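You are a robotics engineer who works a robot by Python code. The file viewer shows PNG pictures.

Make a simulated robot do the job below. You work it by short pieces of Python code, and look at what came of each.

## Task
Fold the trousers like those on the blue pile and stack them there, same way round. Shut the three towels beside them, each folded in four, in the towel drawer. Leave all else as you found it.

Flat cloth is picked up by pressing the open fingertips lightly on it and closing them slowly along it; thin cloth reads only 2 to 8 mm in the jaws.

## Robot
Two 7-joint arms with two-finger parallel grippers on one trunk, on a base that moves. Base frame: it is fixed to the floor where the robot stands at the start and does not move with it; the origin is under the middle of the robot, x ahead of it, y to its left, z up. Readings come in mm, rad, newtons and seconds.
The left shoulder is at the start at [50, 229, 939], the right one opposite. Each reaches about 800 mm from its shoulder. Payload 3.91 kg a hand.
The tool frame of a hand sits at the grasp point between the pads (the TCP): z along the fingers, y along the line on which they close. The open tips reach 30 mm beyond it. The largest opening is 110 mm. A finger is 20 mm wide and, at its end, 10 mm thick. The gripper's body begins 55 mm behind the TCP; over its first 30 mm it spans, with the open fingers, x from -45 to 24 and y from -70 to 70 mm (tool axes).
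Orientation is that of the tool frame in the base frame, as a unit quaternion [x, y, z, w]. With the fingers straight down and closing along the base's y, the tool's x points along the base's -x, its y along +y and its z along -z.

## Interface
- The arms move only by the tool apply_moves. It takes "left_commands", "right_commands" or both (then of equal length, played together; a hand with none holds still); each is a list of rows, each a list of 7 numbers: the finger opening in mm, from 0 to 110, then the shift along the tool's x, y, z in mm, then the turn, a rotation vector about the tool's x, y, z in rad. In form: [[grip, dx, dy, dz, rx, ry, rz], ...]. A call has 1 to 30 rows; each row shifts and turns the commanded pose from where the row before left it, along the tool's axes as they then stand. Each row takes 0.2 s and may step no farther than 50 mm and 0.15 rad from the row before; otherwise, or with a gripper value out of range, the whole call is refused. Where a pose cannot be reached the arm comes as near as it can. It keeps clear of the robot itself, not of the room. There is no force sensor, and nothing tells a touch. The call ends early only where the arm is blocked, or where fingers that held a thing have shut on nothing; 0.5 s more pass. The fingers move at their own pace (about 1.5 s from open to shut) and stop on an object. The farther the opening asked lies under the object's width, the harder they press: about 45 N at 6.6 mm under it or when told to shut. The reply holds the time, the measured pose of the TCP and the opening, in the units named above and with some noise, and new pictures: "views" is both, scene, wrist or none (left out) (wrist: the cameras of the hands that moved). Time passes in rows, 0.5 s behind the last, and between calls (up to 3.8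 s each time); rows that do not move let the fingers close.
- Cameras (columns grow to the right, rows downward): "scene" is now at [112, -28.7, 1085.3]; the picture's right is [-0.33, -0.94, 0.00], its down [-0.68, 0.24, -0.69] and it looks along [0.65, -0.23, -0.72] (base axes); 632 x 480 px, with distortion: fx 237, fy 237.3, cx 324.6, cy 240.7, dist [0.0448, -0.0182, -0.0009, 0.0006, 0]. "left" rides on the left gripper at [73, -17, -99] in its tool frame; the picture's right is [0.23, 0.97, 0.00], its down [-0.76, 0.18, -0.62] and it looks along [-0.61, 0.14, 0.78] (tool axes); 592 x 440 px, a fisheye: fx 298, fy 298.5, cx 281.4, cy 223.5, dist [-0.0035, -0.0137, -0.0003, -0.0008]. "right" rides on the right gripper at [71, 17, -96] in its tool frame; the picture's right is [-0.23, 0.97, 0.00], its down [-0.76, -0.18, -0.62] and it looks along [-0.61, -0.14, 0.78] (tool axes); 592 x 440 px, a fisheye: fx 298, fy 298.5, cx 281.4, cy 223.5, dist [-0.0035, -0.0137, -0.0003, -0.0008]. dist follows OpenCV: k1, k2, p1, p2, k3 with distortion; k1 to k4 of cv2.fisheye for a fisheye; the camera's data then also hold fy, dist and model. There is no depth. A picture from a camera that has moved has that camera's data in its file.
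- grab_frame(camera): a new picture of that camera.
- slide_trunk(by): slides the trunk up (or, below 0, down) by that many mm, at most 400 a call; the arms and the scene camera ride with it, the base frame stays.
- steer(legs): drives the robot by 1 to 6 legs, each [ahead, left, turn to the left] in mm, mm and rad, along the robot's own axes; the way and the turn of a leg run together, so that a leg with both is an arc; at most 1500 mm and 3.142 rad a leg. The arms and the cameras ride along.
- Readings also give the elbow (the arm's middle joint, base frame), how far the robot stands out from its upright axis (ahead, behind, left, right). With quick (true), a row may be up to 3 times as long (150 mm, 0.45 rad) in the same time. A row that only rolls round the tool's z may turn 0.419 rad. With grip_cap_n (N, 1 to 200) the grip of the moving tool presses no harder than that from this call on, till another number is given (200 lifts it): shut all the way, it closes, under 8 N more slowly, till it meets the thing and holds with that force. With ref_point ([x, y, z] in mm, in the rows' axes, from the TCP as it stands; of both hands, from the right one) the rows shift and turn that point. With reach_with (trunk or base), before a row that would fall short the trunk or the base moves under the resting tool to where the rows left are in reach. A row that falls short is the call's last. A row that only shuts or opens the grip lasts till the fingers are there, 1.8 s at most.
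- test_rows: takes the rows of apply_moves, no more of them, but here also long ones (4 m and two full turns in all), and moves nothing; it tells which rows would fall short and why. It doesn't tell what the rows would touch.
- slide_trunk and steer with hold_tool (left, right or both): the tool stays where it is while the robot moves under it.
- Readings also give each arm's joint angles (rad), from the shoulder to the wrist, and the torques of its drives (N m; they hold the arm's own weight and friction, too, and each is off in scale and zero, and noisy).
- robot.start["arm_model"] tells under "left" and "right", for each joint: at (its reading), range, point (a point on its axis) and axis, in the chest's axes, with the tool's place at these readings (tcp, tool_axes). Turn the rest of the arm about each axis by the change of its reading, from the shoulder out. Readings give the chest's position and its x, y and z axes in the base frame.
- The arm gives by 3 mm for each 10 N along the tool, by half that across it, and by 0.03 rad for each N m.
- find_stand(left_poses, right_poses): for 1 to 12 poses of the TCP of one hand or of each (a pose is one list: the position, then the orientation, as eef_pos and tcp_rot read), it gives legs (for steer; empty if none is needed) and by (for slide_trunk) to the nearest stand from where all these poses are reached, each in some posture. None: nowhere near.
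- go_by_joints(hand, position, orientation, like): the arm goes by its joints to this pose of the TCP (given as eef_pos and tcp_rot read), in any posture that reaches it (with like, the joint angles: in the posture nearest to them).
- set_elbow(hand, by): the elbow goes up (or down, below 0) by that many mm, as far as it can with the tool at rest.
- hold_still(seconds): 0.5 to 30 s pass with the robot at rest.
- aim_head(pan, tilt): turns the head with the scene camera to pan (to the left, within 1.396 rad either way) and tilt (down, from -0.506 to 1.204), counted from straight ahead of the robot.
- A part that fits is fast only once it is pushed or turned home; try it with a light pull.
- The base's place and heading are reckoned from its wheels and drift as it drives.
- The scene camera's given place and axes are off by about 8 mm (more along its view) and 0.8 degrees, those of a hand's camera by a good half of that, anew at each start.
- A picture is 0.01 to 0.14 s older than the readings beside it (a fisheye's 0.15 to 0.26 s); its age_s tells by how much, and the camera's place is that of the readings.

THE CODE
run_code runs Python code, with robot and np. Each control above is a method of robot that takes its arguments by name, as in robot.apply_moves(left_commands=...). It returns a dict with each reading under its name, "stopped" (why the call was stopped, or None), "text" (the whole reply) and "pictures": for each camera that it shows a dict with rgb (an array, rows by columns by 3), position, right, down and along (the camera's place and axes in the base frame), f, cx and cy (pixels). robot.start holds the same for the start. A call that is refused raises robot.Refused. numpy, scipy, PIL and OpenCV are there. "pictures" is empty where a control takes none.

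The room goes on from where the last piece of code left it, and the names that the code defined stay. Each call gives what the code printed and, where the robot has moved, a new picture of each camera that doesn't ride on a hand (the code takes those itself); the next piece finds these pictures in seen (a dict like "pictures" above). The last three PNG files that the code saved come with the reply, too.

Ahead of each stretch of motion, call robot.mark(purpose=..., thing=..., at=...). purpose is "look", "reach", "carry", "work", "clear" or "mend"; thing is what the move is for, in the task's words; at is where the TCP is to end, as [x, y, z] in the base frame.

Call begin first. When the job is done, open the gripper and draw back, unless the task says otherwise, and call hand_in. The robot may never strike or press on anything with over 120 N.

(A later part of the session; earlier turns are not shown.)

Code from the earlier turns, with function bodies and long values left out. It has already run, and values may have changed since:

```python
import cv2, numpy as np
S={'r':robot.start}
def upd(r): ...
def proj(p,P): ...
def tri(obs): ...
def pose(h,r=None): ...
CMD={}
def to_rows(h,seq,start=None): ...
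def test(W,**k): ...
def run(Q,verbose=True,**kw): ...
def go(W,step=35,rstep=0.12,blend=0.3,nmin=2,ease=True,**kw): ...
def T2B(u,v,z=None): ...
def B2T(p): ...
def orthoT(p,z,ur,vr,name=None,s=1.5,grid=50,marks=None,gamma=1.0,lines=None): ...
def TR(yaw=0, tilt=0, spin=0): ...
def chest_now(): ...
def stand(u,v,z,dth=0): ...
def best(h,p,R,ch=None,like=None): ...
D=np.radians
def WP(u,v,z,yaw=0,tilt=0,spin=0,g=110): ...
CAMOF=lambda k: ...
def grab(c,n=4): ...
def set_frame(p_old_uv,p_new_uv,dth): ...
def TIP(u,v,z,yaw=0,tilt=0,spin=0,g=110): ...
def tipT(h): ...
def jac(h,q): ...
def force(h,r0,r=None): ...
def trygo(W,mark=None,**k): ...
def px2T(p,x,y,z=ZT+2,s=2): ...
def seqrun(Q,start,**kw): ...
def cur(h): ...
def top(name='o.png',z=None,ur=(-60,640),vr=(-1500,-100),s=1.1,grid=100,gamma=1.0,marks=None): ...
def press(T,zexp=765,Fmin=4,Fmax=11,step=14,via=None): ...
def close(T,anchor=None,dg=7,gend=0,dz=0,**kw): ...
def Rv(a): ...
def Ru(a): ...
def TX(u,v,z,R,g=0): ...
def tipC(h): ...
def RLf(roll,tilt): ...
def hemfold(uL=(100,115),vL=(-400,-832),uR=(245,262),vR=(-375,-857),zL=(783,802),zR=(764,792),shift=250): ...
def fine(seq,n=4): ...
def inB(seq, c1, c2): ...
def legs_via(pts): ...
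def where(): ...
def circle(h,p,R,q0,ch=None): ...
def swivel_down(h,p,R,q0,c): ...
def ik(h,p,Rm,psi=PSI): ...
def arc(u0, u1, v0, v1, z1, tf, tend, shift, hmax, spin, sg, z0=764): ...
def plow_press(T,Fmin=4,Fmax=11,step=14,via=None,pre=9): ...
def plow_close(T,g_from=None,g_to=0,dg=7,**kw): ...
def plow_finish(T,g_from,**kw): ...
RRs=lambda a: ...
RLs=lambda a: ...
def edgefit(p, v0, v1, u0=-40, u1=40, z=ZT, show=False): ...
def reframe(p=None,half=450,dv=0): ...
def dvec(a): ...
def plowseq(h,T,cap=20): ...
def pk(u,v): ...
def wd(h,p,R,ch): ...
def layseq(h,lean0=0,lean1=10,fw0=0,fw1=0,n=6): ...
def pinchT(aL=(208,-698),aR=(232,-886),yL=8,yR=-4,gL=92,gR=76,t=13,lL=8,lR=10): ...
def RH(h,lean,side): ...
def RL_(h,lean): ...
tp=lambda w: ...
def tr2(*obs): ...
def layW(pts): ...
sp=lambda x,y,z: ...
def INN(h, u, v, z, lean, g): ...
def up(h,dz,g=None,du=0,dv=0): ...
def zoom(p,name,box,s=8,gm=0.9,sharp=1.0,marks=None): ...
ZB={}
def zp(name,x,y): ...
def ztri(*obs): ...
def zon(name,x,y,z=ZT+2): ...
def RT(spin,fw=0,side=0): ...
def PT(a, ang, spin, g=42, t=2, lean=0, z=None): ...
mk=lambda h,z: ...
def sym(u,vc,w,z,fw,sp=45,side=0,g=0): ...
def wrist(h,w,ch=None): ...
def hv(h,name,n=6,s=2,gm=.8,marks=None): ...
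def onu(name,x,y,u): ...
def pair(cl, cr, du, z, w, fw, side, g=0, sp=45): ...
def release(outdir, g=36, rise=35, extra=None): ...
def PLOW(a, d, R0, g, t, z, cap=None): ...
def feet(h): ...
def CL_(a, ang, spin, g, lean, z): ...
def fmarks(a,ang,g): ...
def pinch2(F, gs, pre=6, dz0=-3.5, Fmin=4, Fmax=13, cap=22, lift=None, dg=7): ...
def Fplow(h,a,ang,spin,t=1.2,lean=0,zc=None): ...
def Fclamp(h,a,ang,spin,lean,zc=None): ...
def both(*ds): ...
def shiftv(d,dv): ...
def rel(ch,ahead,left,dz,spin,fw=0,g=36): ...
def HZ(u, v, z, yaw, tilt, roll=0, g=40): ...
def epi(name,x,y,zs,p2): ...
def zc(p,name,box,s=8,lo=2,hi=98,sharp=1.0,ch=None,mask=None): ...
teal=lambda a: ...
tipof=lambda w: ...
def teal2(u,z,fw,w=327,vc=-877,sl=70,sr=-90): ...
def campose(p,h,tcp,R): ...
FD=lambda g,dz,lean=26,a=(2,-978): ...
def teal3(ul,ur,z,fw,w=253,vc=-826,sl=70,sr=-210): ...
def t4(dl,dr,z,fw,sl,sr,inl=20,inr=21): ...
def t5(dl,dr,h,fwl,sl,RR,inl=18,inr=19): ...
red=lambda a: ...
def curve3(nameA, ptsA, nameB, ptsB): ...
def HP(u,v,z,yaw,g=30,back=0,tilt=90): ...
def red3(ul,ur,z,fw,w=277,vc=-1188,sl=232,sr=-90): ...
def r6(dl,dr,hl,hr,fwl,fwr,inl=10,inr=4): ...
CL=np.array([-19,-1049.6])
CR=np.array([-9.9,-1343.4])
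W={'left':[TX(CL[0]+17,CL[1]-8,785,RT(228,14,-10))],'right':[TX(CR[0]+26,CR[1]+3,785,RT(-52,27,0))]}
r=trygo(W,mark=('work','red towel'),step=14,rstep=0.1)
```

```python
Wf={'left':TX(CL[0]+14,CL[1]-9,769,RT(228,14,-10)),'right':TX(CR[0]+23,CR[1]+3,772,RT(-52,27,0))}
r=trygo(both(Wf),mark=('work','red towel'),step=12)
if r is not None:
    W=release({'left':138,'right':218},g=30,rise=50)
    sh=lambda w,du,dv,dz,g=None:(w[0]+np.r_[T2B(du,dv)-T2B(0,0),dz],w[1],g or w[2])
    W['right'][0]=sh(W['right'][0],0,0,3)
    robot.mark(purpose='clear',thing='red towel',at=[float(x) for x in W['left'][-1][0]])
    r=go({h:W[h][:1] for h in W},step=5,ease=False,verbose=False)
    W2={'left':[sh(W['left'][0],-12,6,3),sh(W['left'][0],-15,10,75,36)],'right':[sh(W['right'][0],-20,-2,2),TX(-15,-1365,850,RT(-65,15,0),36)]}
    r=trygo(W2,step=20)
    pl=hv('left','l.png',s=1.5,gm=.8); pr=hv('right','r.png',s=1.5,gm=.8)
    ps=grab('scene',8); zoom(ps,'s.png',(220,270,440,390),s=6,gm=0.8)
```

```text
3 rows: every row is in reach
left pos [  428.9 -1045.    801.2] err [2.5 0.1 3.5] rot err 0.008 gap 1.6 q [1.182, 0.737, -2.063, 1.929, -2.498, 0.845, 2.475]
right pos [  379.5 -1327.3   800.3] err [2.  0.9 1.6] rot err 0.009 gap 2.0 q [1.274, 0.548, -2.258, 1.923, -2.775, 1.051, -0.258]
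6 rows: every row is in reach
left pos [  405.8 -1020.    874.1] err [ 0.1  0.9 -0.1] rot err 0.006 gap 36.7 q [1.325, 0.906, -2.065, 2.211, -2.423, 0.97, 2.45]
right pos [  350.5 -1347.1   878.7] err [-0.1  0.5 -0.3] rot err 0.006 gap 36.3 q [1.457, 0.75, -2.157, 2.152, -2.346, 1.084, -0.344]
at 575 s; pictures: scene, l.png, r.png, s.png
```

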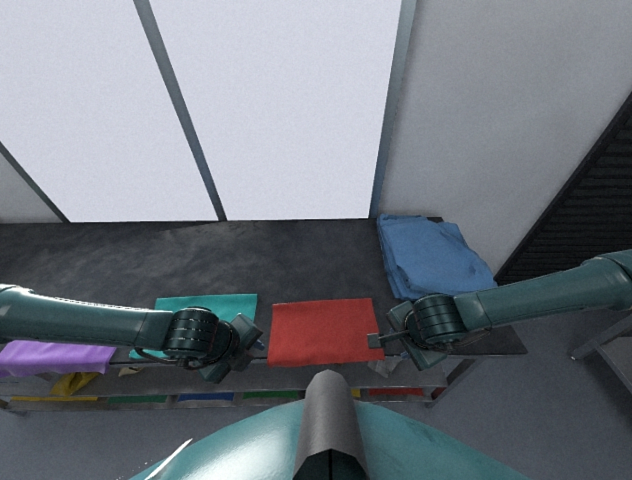

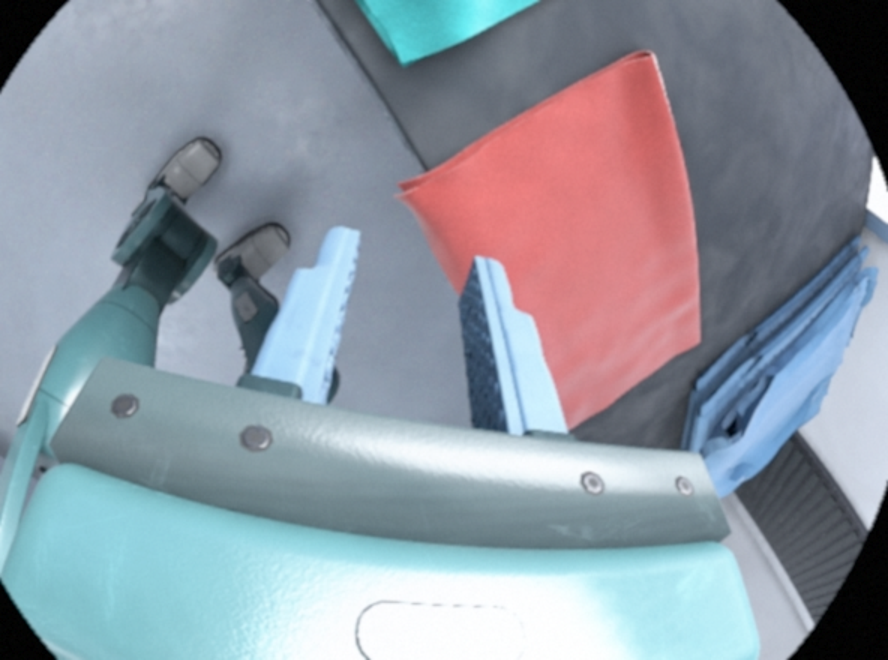

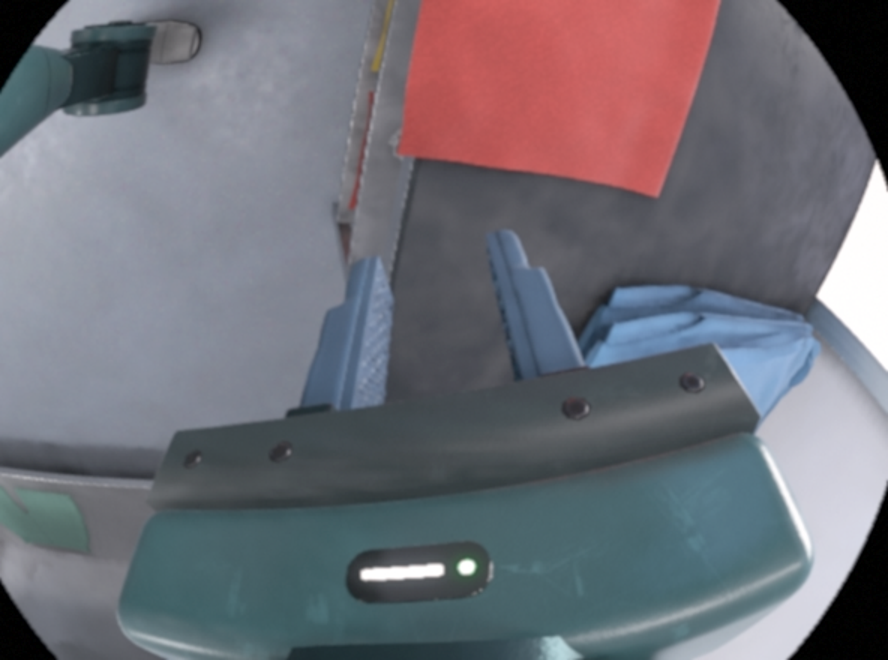

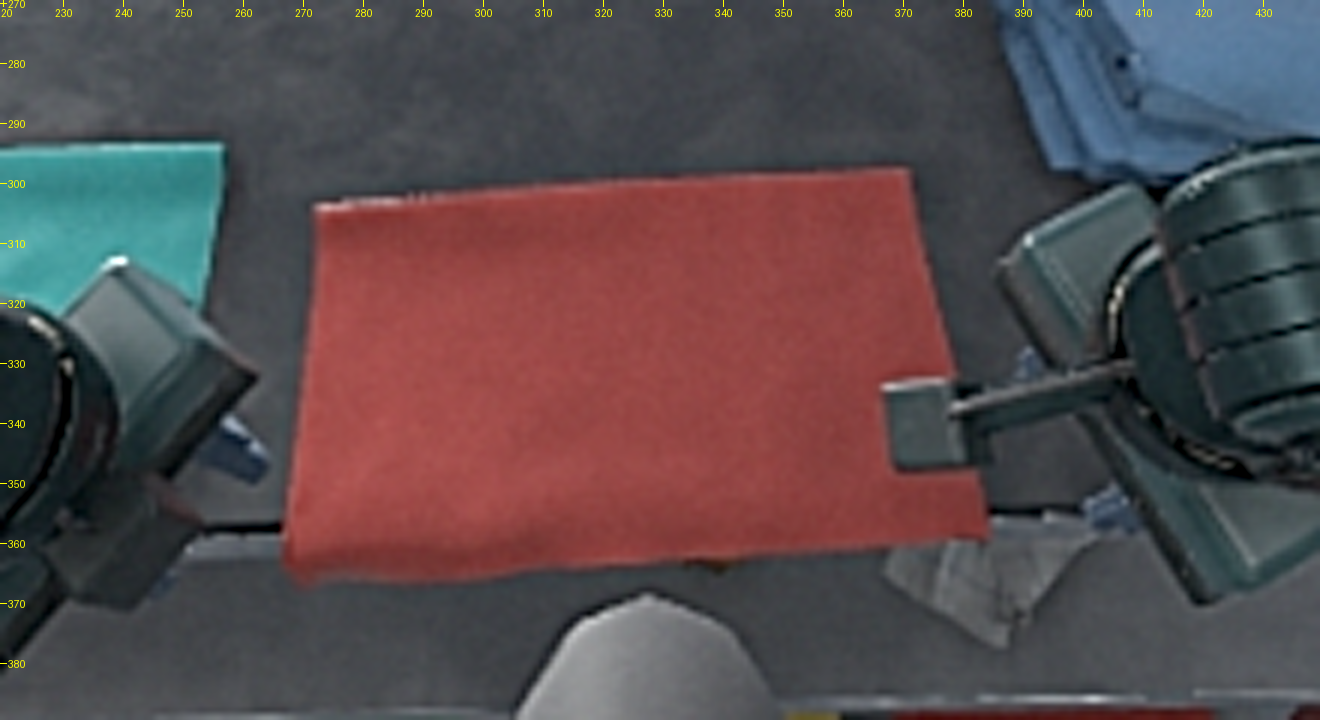

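```python
for (bu,bv,hd,cz) in [(-345,-770,55,1000),(-345,-770,55,1060),(-345,-770,70,1000)]:
    ch=stand(bu,bv,cz,D(hd)); print((bu,bv,hd,cz))
    for u in (-55,-200,-350,-450):
        w=WP(0,0,0); w=(T2B(u,-235,665),RT(90,45,0),0); print('   ',u,best('left',w[0],w[1],ch)[:95])
print('in-drawer')
for (bu,bv,hd,cz) in [(-340,-760,80,1000),(-340,-760,80,1080)]:
    ch=stand(bu,bv,cz,D(hd)); print((bu,bv,hd,cz))
    for (v,z,fw) in [(-380,940,0),(-225,790,10),(-375,640,0),(-220,940,10),(-70,790,30),(-215,640,5)]:
        Rl=Ru(fw)*Rv(10)*RT(135,0,0); Rr=Ru(fw)*Rv(-10)*RT(-135,0,0)
        wl=TX(-280,v,z,Rl); wr=TX(-125,v,z,Rr)
        print('   ',(v,z),'L',best('left',wl[0],wl[1],ch)[:88],'\n           R',best('right',wr[0],wr[1],ch)[:88])
```

```text
(-345, -770, 55, 1000)
    -55 d 520 | m 0.91 q [ 1.19  0.51 -1.6   1.24 -1.54  0.5  -1.95] el [ 310.  363. -105.] | m -1.00 q
    -200 d 448 | m 0.94 q [ 1.    0.95 -1.43  1.63 -1.57  0.52 -2.06] el [ 217.  469. -104.] | m -1.00 q
    -350 d 415 | m 0.54 q [-0.    1.03 -0.23  1.78 -1.56  0.9  -2.46] el [  69.  493. -163.] | m -1.00 q
    -450 d 422 | m 0.31 q [1.55 0.08 2.23 1.75 1.94 1.69 1.81] el [357. 270. -19.] | m -1.00 q [ 1.88  0
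(-345, -770, 55, 1060)
    -55 d 546 | m 0.83 q [ 1.06  0.43 -1.54  1.06 -1.46  0.46 -2.16] el [ 303.  340. -142.] | m -1.00 q
    -200 d 478 | m 0.78 q [ 0.79  0.85 -1.28  1.48 -1.57  0.51 -2.23] el [ 210.  450. -149.] | m -1.00 q
    -350 d 447 | m 0.39 q [ 0.02  0.94 -0.32  1.63 -1.56  0.84 -2.61] el [  72.  476. -187.] | m -1.00 q
    -450 d 454 | m 0.31 q [1.35 0.08 2.25 1.6  2.1  1.69 1.84] el [348. 268. -79.] | m -1.00 q [ 1.66  0
(-345, -770, 70, 1000)
    -55 d 577 | m 0.46 q [ 1.2   0.05 -1.58  0.8  -1.29  0.63 -2.34] el [ 339.  226. -113.] | m -1.00 q
    -200 d 502 | m 0.76 q [ 0.99  0.53 -1.3   1.35 -1.59  0.74 -2.24] el [ 285.  369. -148.] | m -1.00 q
    -350 d 460 | m 0.52 q [ 0.61  0.83 -0.82  1.57 -1.57  0.96 -2.48] el [ 187.  447. -174.] | m -1.00 q
    -450 d 458 | m 0.30 q [ 0.26  0.83 -0.3   1.58 -1.59  1.22 -2.7 ] el [ 124.  454. -201.] | m -1.00 q
in-drawer
(-340, -760, 80, 1000)
    (-380, 940) L d 408 | m 0.72 q [ 2.25  0.39 -1.84  1.81 -0.95  1.28 -0.88] el [283. 329. 180.] | m -1. 
           R d 403 | m 0.58 q [ 2.29  0.74 -1.98  1.83 -0.93  1.42  1.58] el [ 237. -424.  153.] | m 
    (-225, 790) L d 473 | m 0.77 q [ 1.73  0.37 -1.78  1.5  -1.54  1.22 -1.06] el [343. 322.  42.] | m -1. 
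           R d 488 | m 0.77 q [ 1.69  0.55 -1.74  1.42 -1.43  1.23  1.44] el [ 322. -375.   29.] | m 
    (-375, 640) L d 406 | m 0.80 q [ 1.33  0.41 -1.76  1.82 -1.87  1.18 -0.71] el [333. 334. -74.] | m -1. 
           R d 402 | m 0.82 q [ 1.3   0.78 -1.69  1.84 -1.73  1.19  1.68] el [ 275. -432.  -65.] | m 
    (-220, 940) L d 501 | m 0.66 q [ 2.08  0.31 -1.85  1.35 -1.16  1.34 -1.21] el [315. 304. 143.] | m -1. 
           R d 517 | m 0.64 q [ 2.08  0.45 -1.93  1.26 -1.04  1.37  1.32] el [ 303. -348.  134.] | m 
    (-70, 790) L d 548 | m 0.64 q [ 1.53  0.24 -1.57  1.05 -1.96  1.11 -1.33] el [356. 283. -13.] | m -1. 
           R d 573 | m 0.67 q [ 1.54  0.27 -1.59  0.84 -1.61  0.98  1.15] el [ 354. -293.  -10.] | m 
    (-215, 640) L d 518 | m 0.70 q [ 1.27  0.3  -1.57  1.25 -1.82  1.21 -1.22] el [339. 302. -89.] | m -1. 
           R d 537 | m 0.82 q [ 1.33  0.42 -1.63  1.13 -1.6   1.17  1.3 ] el [ 332. -338.  -71.] | m 
(-340, -760, 80, 1080)
    (-380, 940) L d 384 | m 0.77 q [ 2.01  0.41 -1.8   1.91 -1.21  1.23 -0.76] el [316. 336. 119.] | m -1. 
           R d 379 | m 0.65 q [ 2.02  0.8  -1.87  1.94 -1.16  1.36  1.67] el [ 259. -438.   94.] | m 
    (-225, 790) L d 479 | m 0.77 q [ 1.46  0.37 -1.66  1.47 -1.79  1.22 -1.05] el [344. 322. -34.] | m -1. 
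           R d 494 | m 0.85 q [ 1.49  0.54 -1.69  1.39 -1.58  1.15  1.44] el [ 324. -372.  -24.] | m 
    (-375, 640) L d 441 | m 0.78 q [ 1.07  0.38 -1.69  1.66 -2.07  1.16 -0.81] el [ 309.  325. -143.] | m  
           R d 437 | m 0.89 q [ 1.07  0.71 -1.63  1.68 -1.88  1.11  1.61] el [ 266. -417. -119.] | m 
    (-220, 940) L d 483 | m 0.73 q [ 1.89  0.35 -1.8   1.45 -1.37  1.28 -1.12] el [334. 317.  89.] | m -1. 
           R d 499 | m 0.73 q [ 1.89  0.52 -1.84  1.36 -1.24  1.28  1.39] el [ 317. -365.   82.] | m 
    (-70, 790) L d 557 | m 0.61 q [ 1.39  0.21 -1.6   0.98 -2.05  0.99 -1.31] el [352. 274. -55.] | m -1. 
           R d 582 | m 0.63 q [ 1.38  0.23 -1.54  0.76 -1.7   0.88  1.1 ] el [ 351. -281.  -57.] | m 
    (-215, 640) L d 546 | m 0.63 q [ 1.13  0.23 -1.58  1.06 -1.89  1.08 -1.3 ] el [ 328.  279. -130.] | m  
           R d 563 | m 0.73 q [ 1.16  0.33 -1.58  0.93 -1.67  1.08  1.19] el [ 325. -310. -120.] | m
at 575 s; pictures: none, as the robot has not moved
```

```python
c1=chest_now(); c2=stand(-348,-775,1070,D(55))
tgt=TX(-140,-230,760,RT(270,45,0),40)
for u in (-55,-250,-450): print(best('left',T2B(u,-230,665),RT(270,45,0),c2)[:95])
wl=inB([tgt],c1,c2)[0]
wr=rel(c1,420,-250,-150,-185,8)
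W={'left':[up('left',60,38),wl],'right':[up('right',60,36),wr]}
r=test(W,step=45,rstep=0.14)
if 'every row is in reach' in r['text']:
    robot.mark(purpose='reach',thing='towel drawer',at=[float(x) for x in tgt[0]])
    go(W,step=45,rstep=0.14)
    r=upd(robot.steer(legs=legs_via([(-390,-980,27),(-350,-775,55)]))); print(r['stopped'],where())
    for h in ('left','right'): CMD[h]=pose(h)
    ps=grab('scene',8); c,vm,k,n,N=edgefit(ps,-700,280); print(c,vm,k,n,N)
    print(where(),tipC('left'),tipC('right'))
```

```text
d 559 | m 0.79 q [ 1.05  0.39 -1.54  0.96 -1.34  0.46  0.84] el [ 306.  328. -146.] | m -1.00 q
d 477 | m 1.33 q [ 0.68  0.94 -1.18  1.48 -1.44  0.53  0.72] el [ 181.  468. -149.] | m -1.00 q
d 467 | m 1.23 q [ 0.14  1.33 -0.81  1.53 -0.75  0.6  -0.06] el [ 76. 527. -84.] | m -1.00 q [ 
18 rows: every row is in reach
left pos [  616.3 -1077.    959.1] err [ 0.  1. -1.] rot err 0.003 gap 39.4 q [1.415, 0.848, -1.847, 1.59, -1.377, 0.426, 1.155]
right pos [  386.1 -1443.5  1128.2] err [ 0.2  0.1 -0.4] rot err 0.008 gap 36.3 q [1.883, 1.068, -1.707, 2.066, -1.489, 1.546, 1.089]
None [-350.7 -782.6   54.1 1248.6]
11.0126582278481 -95.9493670886076 0.0147599252525117 79 123
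[-350.7 -782.6   54.1 1248.6] [-132.9 -239.3  938. ] [  99.3 -587.8 1098.2]
at 583 s; pictures: scene
```

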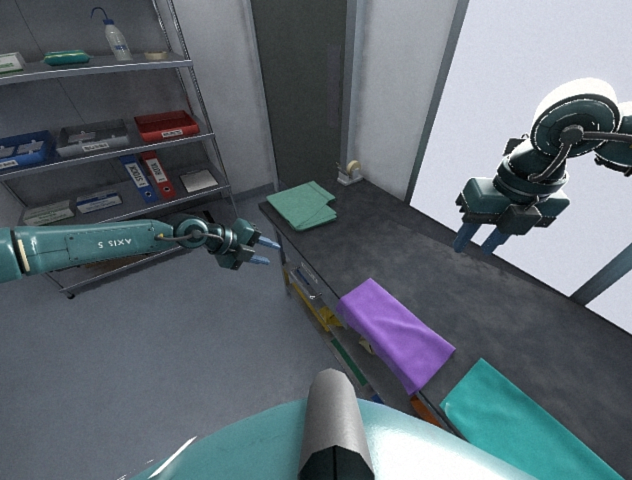

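```python
set_frame((c,vm),(0,vm),-np.arctan(k)); print(where(),tipC('left'))
r=upd(robot.slide_trunk(by=float(1070-where()[3]))); print(r['stopped'],where(),r['stands out'])
for h in ('left','right'): CMD[h]=pose(h)
print(tipC('left'),tipC('right'))
pl=hv('left','l.png',s=2,gm=.8,n=10)
ps=grab('scene',16); zoom(ps,'s.png',(230,170,400,340),s=7,gm=0.6)
```

```text
[-351.5 -787.9   54.9 1248.6] [-141.8 -241.4  938. ]
None [-351.5 -787.5   54.9 1071.9] [580.0, 300.0, 520.0, 560.0]
[-142.  -241.6  760.6] [  96.4 -585.9  920.5]
at 586 s; pictures: scene, l.png, s.png
```

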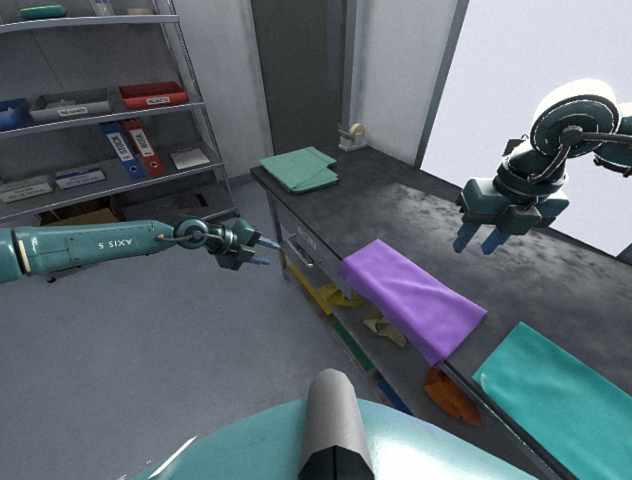

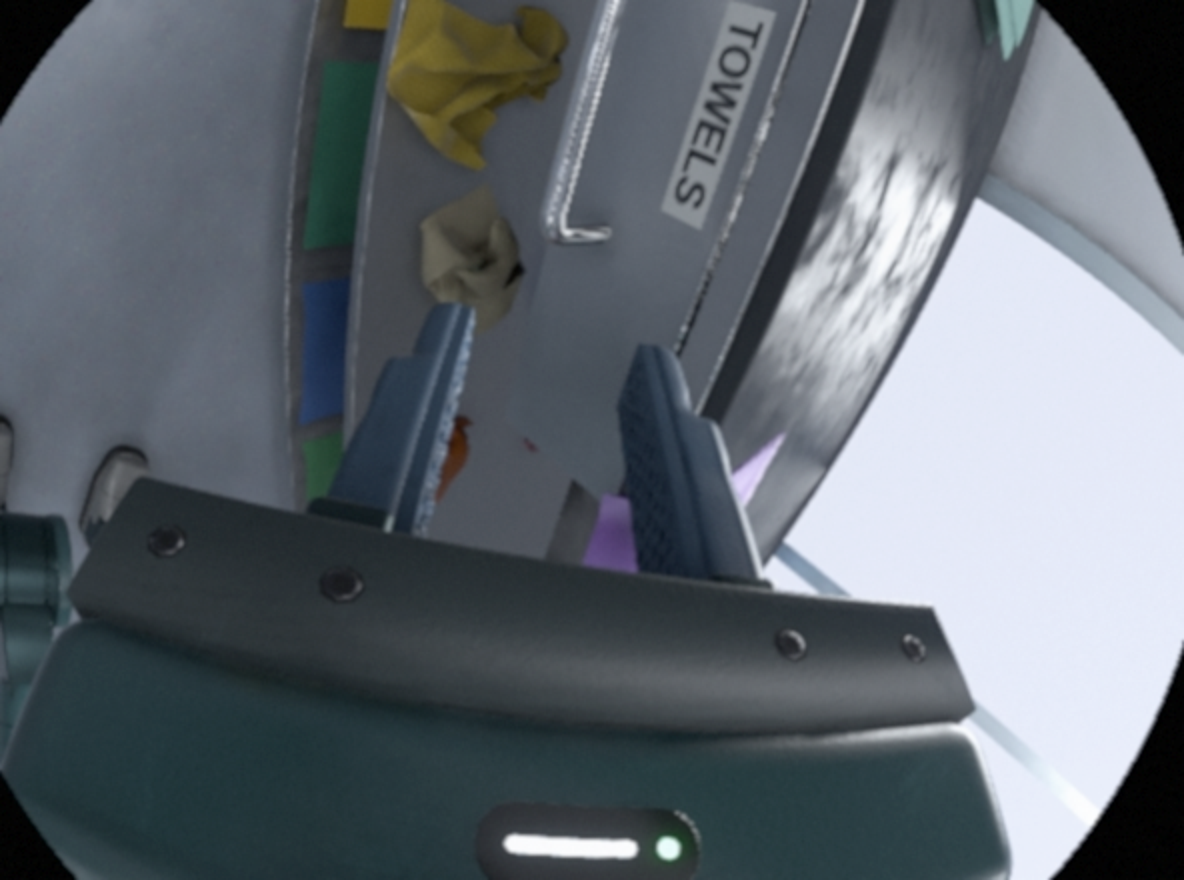

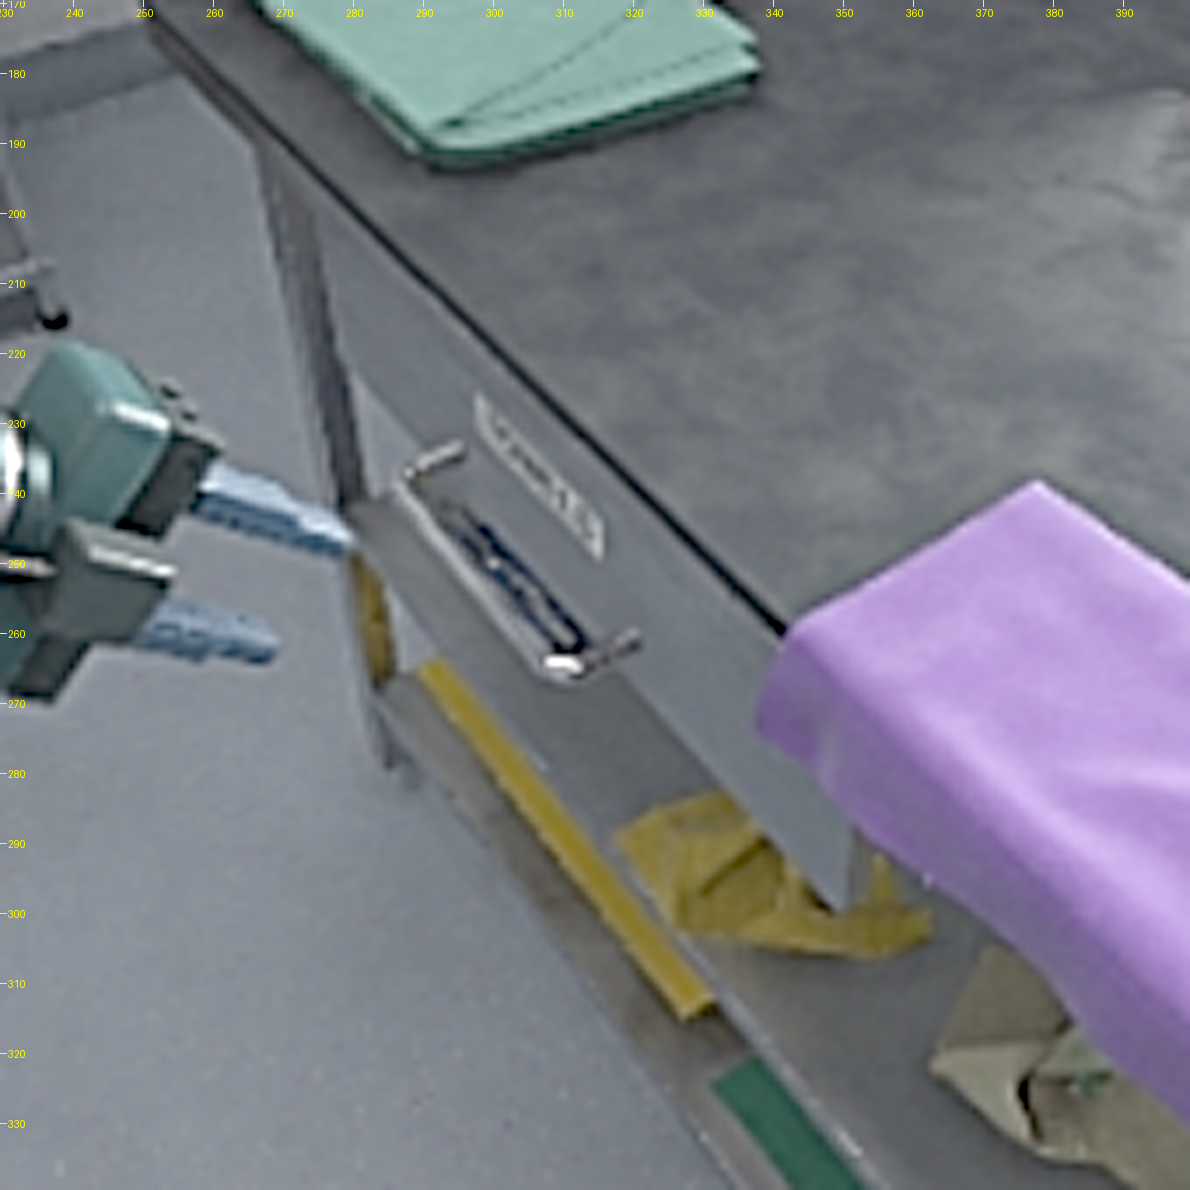

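```python
import inspect
print(ztri(('l.png',555,236),('s.png',560,672)))
print(ztri(('l.png',608,232),('s.png',637,637)))
print(where(), tipC('left'), tipC('right'))
print(ZB['s.png'][1:],ZB['l.png'][1:])
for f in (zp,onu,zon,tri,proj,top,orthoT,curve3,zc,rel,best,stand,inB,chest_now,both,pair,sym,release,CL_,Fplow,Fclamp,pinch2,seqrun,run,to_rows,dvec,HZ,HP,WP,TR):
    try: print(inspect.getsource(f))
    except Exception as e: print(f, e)
pl=hv('left','l.png'); ps=grab('scene',6); zoom(ps,'s.png',(150,150,400,400),4)
```

```text
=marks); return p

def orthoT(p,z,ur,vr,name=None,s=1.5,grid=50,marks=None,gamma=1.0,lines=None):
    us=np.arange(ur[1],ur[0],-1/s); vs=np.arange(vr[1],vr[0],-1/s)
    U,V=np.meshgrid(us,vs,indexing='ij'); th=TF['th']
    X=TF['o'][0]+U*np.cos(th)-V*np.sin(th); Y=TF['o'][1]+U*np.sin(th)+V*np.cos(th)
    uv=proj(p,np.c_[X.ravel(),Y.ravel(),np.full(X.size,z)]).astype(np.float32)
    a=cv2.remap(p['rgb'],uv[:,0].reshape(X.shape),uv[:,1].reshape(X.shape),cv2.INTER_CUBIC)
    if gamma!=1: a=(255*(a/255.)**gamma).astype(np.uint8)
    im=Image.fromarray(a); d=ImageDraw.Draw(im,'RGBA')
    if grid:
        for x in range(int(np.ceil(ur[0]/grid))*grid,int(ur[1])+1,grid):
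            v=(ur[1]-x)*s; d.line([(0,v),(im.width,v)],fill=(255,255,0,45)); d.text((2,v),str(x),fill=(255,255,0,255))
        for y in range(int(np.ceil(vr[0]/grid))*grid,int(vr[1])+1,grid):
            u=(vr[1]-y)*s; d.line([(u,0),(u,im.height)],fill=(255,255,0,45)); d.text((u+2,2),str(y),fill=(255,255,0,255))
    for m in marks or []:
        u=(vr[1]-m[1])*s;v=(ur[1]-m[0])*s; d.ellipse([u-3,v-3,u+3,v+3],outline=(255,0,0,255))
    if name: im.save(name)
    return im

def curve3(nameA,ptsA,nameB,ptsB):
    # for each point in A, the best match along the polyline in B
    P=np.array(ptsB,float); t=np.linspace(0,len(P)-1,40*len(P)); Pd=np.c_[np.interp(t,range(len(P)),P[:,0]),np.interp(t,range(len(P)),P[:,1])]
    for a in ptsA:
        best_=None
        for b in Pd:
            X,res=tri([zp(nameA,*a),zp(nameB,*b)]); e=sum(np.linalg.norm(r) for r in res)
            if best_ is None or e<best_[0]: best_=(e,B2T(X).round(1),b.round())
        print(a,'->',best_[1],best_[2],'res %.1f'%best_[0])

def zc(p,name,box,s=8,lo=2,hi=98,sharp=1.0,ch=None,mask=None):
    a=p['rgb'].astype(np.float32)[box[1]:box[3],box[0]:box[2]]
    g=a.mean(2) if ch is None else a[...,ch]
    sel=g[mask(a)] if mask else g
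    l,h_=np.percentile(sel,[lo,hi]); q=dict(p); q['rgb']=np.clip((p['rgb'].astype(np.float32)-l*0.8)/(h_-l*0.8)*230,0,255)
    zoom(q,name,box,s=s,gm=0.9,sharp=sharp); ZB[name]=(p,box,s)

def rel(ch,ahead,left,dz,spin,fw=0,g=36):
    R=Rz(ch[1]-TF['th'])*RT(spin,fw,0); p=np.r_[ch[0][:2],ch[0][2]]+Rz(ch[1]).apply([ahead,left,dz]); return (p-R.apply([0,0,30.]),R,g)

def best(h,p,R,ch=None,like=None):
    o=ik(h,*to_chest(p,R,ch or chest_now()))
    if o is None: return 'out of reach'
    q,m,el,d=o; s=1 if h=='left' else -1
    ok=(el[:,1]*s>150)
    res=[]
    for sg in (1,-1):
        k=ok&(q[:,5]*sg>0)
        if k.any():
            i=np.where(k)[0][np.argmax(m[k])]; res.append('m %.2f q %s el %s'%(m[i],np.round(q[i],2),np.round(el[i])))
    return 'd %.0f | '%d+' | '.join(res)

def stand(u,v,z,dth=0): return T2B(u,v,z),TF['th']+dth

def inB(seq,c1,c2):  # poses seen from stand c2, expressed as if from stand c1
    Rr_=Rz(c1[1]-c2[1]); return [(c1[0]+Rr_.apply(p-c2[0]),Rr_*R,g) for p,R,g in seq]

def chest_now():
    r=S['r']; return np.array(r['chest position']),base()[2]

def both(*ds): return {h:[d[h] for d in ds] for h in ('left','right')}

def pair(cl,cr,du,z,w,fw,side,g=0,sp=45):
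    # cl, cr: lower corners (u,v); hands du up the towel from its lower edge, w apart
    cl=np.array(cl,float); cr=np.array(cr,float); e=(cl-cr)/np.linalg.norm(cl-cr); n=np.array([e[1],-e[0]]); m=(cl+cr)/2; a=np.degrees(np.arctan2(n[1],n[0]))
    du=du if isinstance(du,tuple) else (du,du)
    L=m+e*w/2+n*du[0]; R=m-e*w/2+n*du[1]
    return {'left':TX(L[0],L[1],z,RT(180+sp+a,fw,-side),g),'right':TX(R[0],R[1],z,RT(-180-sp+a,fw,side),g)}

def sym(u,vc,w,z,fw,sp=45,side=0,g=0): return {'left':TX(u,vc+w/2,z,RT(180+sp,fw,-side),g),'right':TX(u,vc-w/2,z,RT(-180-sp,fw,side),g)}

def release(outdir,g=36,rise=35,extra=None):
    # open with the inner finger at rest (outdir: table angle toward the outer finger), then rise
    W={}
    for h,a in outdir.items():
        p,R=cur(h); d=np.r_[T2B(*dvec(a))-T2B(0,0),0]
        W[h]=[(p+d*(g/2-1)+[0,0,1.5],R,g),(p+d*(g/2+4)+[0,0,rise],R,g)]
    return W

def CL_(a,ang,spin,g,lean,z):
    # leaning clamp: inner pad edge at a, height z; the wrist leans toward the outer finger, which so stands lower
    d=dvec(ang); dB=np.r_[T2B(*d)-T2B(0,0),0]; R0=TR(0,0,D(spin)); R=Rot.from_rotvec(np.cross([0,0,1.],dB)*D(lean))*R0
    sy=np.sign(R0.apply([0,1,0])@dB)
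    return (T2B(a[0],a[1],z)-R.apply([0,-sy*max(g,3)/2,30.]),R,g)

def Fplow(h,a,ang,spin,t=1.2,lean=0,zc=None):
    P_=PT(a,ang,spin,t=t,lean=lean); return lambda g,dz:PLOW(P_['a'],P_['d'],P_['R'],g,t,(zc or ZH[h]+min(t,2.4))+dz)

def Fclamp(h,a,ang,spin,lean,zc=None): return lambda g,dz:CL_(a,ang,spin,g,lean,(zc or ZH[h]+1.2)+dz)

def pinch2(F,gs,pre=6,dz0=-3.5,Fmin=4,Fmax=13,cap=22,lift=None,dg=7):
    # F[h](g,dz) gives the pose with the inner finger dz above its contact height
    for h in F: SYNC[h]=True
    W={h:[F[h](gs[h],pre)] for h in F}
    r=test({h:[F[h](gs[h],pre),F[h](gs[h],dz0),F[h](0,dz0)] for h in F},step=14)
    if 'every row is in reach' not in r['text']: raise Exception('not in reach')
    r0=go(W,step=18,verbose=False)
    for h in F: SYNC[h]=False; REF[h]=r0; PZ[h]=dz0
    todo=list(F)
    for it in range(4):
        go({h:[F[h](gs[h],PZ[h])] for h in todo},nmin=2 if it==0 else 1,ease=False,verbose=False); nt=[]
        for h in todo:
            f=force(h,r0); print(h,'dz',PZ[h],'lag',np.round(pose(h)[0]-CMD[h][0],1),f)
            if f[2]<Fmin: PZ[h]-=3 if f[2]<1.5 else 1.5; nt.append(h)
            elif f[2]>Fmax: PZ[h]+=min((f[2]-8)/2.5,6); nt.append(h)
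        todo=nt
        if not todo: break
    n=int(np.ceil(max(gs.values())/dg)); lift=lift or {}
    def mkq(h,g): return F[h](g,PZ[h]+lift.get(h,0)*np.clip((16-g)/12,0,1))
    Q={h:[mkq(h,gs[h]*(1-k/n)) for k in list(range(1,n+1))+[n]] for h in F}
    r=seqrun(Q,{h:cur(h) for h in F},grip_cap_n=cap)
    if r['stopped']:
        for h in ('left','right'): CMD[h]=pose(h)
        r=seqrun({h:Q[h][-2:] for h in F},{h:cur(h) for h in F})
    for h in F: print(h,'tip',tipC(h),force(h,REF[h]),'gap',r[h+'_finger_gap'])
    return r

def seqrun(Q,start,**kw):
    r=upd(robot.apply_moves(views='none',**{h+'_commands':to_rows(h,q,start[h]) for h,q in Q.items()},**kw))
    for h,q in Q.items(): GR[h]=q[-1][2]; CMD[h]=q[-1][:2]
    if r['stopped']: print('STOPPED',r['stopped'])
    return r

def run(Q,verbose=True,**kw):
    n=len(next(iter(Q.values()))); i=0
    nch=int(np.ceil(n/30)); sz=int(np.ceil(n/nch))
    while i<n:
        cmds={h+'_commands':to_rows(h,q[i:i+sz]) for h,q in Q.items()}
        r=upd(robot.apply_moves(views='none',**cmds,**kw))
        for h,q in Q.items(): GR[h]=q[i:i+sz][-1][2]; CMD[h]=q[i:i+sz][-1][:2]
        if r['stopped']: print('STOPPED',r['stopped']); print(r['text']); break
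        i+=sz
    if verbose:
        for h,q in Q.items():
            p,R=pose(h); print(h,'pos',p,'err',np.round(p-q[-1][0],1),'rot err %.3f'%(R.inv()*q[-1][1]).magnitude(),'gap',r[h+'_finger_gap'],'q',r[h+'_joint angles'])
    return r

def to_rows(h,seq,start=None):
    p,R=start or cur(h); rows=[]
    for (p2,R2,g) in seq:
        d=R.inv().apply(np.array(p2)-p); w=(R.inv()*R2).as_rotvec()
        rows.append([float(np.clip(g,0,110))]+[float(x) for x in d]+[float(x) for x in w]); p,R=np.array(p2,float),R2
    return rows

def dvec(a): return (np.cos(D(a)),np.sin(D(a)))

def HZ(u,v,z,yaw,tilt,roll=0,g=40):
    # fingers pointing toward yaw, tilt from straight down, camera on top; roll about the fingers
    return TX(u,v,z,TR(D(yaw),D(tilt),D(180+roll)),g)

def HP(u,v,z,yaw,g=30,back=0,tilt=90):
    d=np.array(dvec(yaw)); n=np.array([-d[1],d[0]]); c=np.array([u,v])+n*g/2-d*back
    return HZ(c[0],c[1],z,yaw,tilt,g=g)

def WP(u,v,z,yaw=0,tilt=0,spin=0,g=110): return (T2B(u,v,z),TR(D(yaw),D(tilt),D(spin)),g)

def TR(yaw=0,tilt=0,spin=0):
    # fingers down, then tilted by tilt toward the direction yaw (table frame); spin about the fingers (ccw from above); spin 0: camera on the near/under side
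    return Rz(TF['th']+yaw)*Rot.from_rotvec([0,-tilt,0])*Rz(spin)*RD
at 586 s; pictures: l.png, s.png
```

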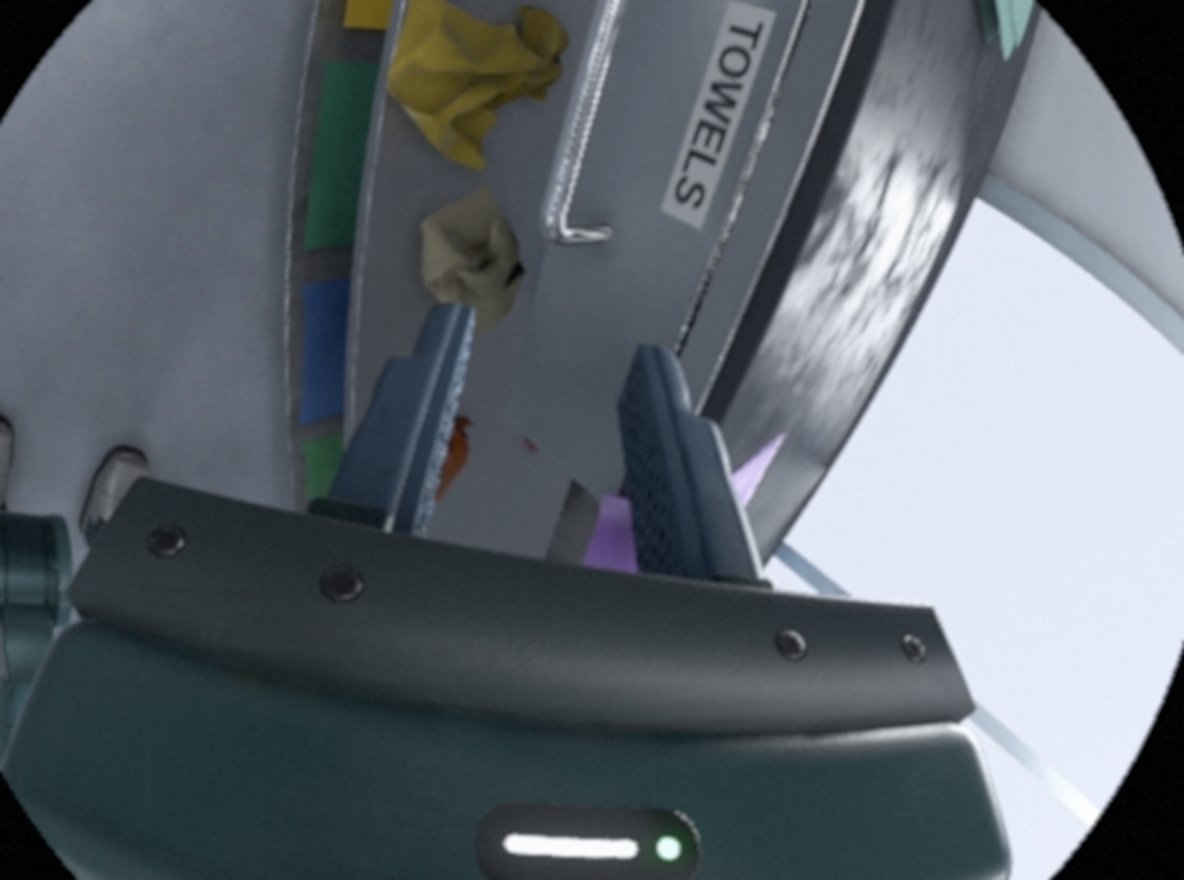

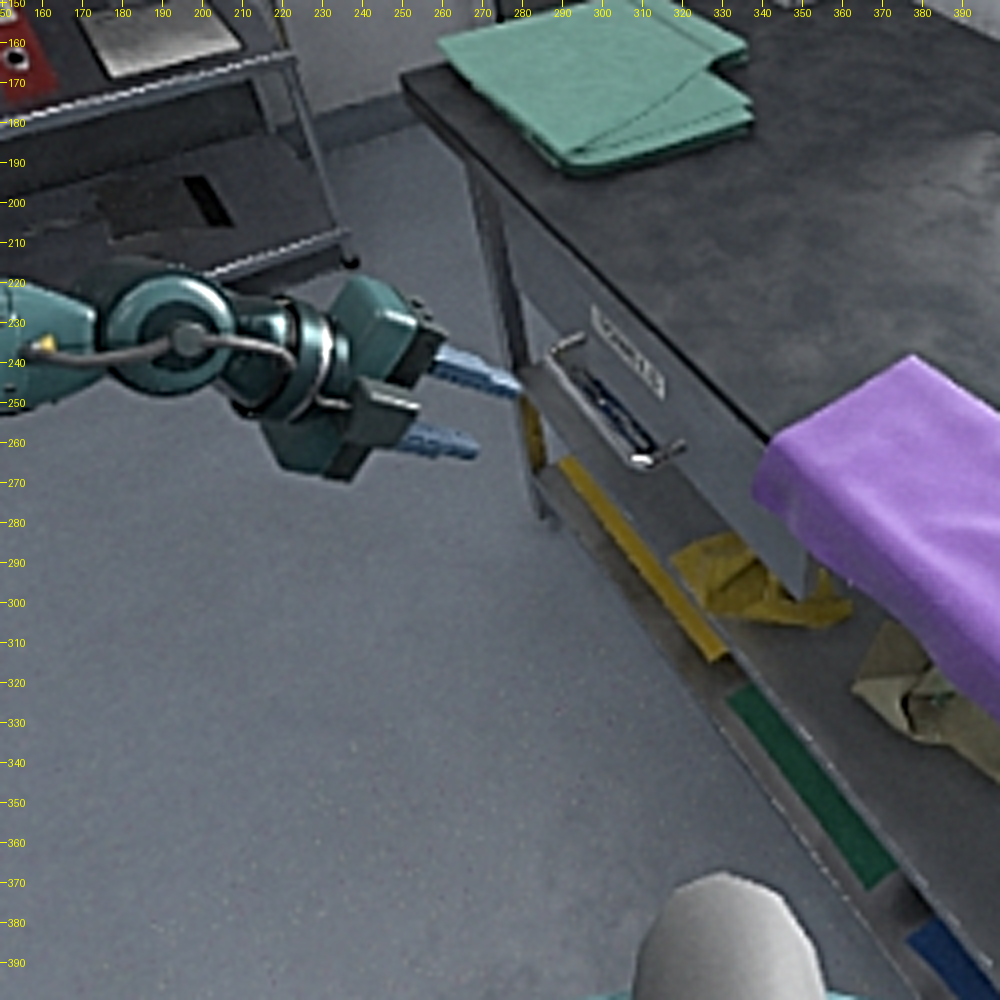

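```python
print(where(), tipC('left'), tipC('right'))
zoom(ps,'s.png',(270,210,370,310),10)
zoom(pl,'l.png',(240,0,420,180),6)
```

```text
[-351.5 -787.5   54.9 1071.9] [-142.  -241.6  760.6] [  96.4 -585.9  920.5]
at 586 s; pictures: s.png, l.png
```

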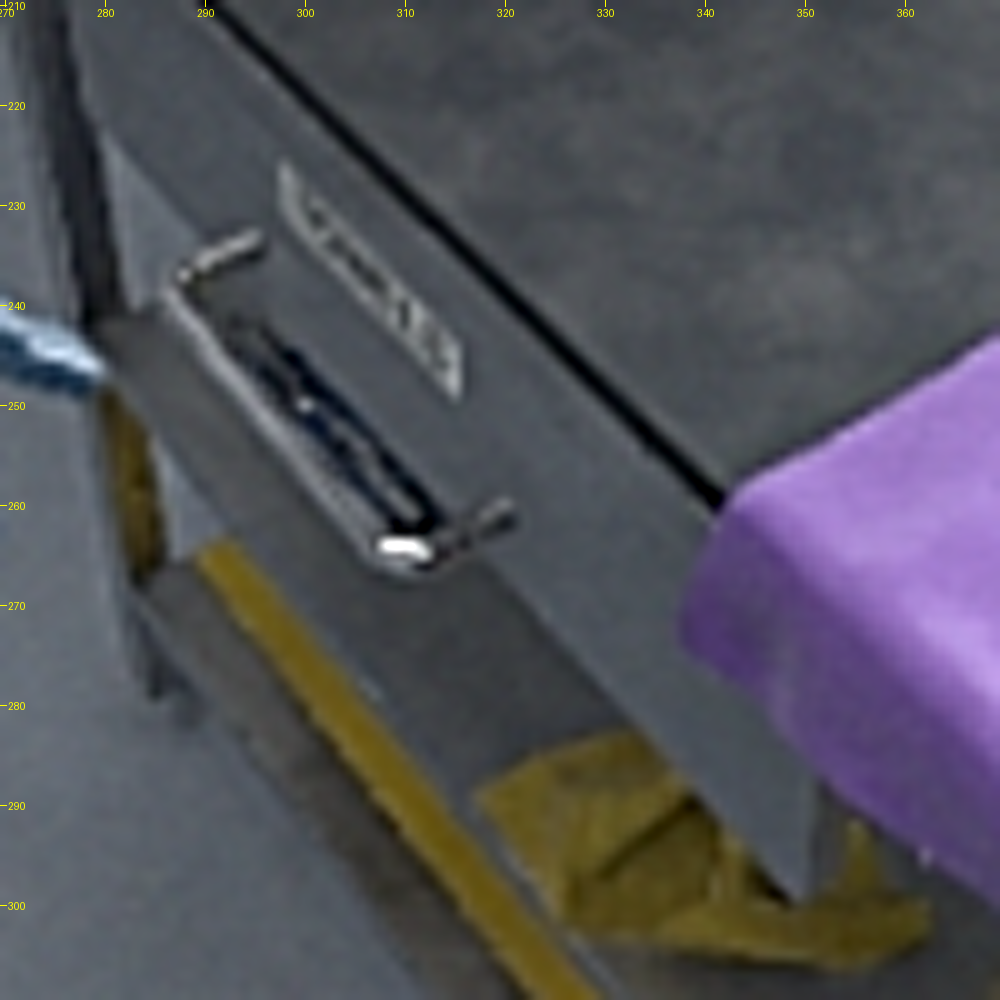

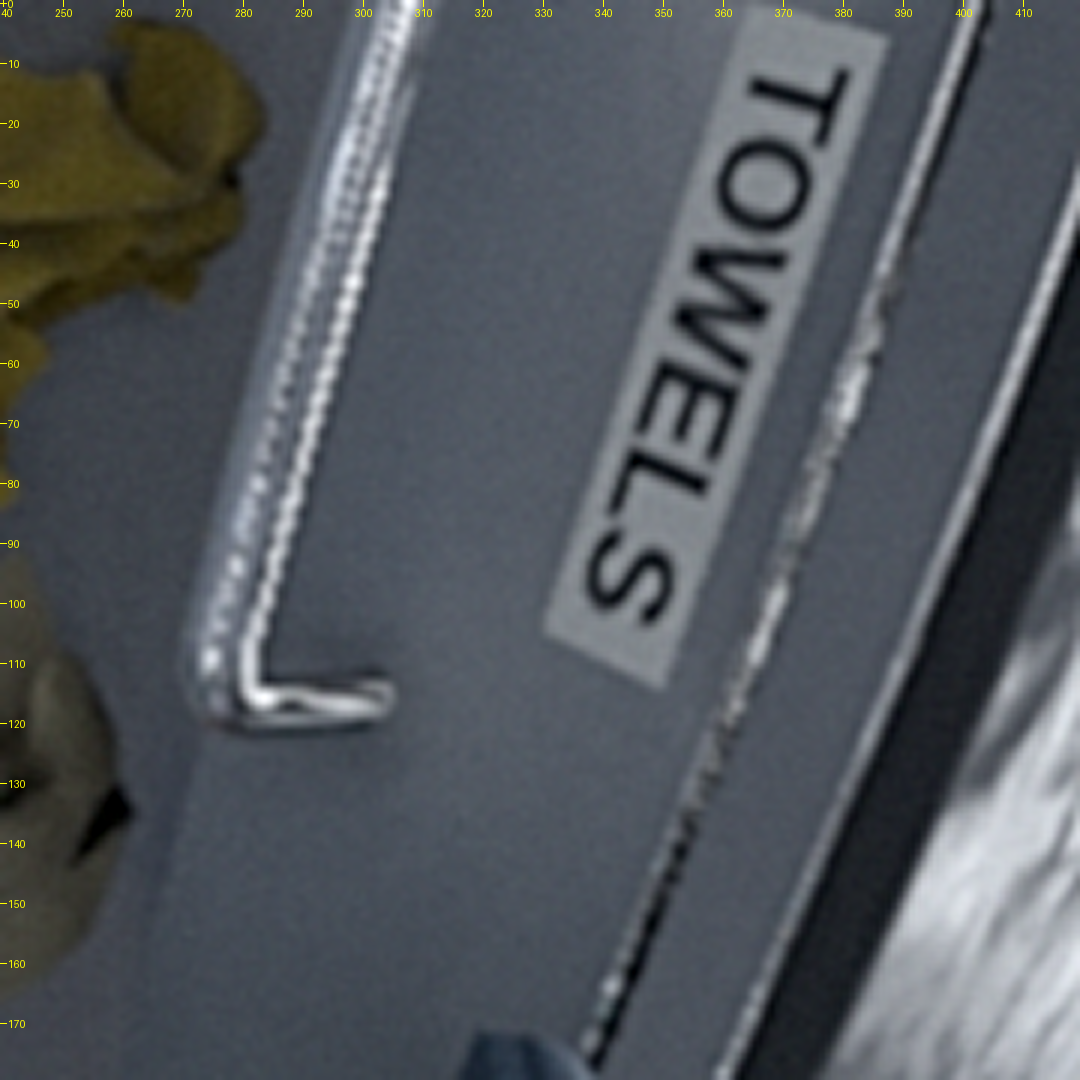

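```python
print('bend',ztri(('l.png',232,695),('s.png',400,555)))
print('foot',ztri(('l.png',385,698),('s.png',510,513)))
print('label br',ztri(('l.png',543,630),('s.png',457,402)))
print('label tr',ztri(('l.png',665,688),('s.png',463,352)))
print('label tl',ztri(('l.png',887,38),('s.png',284,162)))
curve3('l.png',[(380,20),(330,200),(280,420),(240,600)],'s.png',[(172,290),(280,425),(385,555)])
print(B2T(pl['position']),B2T(ps['position']))
```

```text
bend (array([ -37.7, -251.8,  661.3]), [[-1.0, 0.2], [0.1, -0.3]])
foot (array([   1.8, -255. ,  660. ]), [[-1.7, 0.3], [0.2, -0.5]])
label br (array([  -1.4, -229.9,  689.4]), [[-0.6, 0.1], [0.0, -0.2]])
label tr (array([   1.3, -230.5,  711.3]), [[-1.3, 0.2], [0.1, -0.4]])
label tl (array([ 5.000e-01, -1.210e+02,  7.129e+02]), [[0.4, -0.0], [0.0, 0.1]])
(380, 20) -> [ -37.1 -142.4  654.7] [234. 367.] res 0.1
(330, 200) -> [ -38.2 -172.   655.7] [274. 417.] res 0.1
(280, 420) -> [ -41.1 -206.5  660.5] [318. 472.] res 0.0
(240, 600) -> [ -43.2 -234.5  663.9] [357. 520.] res 0.0
[-242.50226772 -168.1653759   840.55492988] [-279.51976892 -687.2221407  1217.13037808]
at 586 s; pictures: none, as the robot has not moved
```

```python
print('drawer top',onu('l.png',870,310,0),onu('l.png',680,840,0),'table lower edge',onu('l.png',1000,400,0),onu('l.png',790,900,0))
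print('bottom',onu('l.png',165,850,0), onu('s.png',800,898,0))
Rh=RT(270,45,0); ax=np.array([np.sin(D(45)),0,-np.cos(D(45))])
bar=np.array([-40,-218,660.5]); tp=bar+ax*14
W={'left':[TX(*(tp-ax*55),Rh,34),TX(*tp,Rh,34)]}
test(W)
W2={'left':W['left']+[TX(*(tp+[-380,0,0]),Rh,0)]}
test(W2)
print(S['r']['left_joint angles'],S['r']['left_elbow'] if 'left_elbow' in S['r'] else [k for k in S['r']])
```

```text
drawer top [   0.  -162.8  724. ] [   0.  -250.2  724.7] table lower edge [   0. -168.  747.] [   0.  -249.6  745.3]
bottom [   0. -302.  623.] [   0.  -405.4  629.6]
6 rows: every row is in reach
16 rows: every row is in reach
[1.41, 0.846, -1.841, 1.587, -1.375, 0.426, 1.15] [50.0, -197.0, 1031.0]
at 586 s; pictures: scene
```

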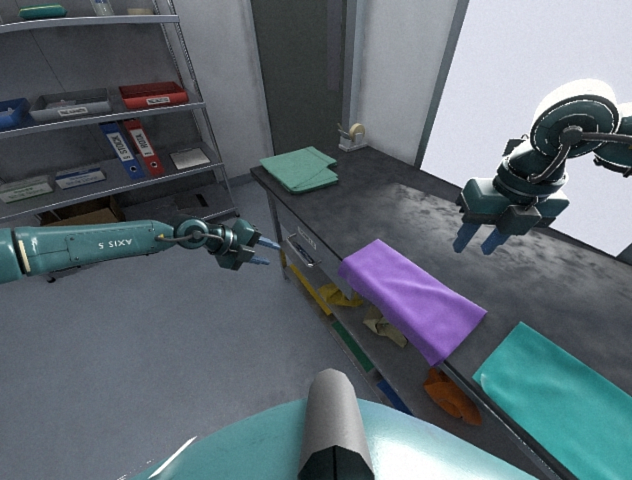

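```python
r0=trygo(W,mark=('reach','towel drawer handle'),step=30)
print(force('left',S['r']))
pl=hv('left','l.png')
```

```text
7 rows: every row is in reach
left pos [ 572.8 -221.1  670.8] err [ 0.1  0.2 -1. ] rot err 0.008 gap 33.5 q [1.093, 0.323, -1.574, 0.789, -1.115, 0.513, 0.634]
[0. 0. 0.]
at 588 s; pictures: scene, l.png
```

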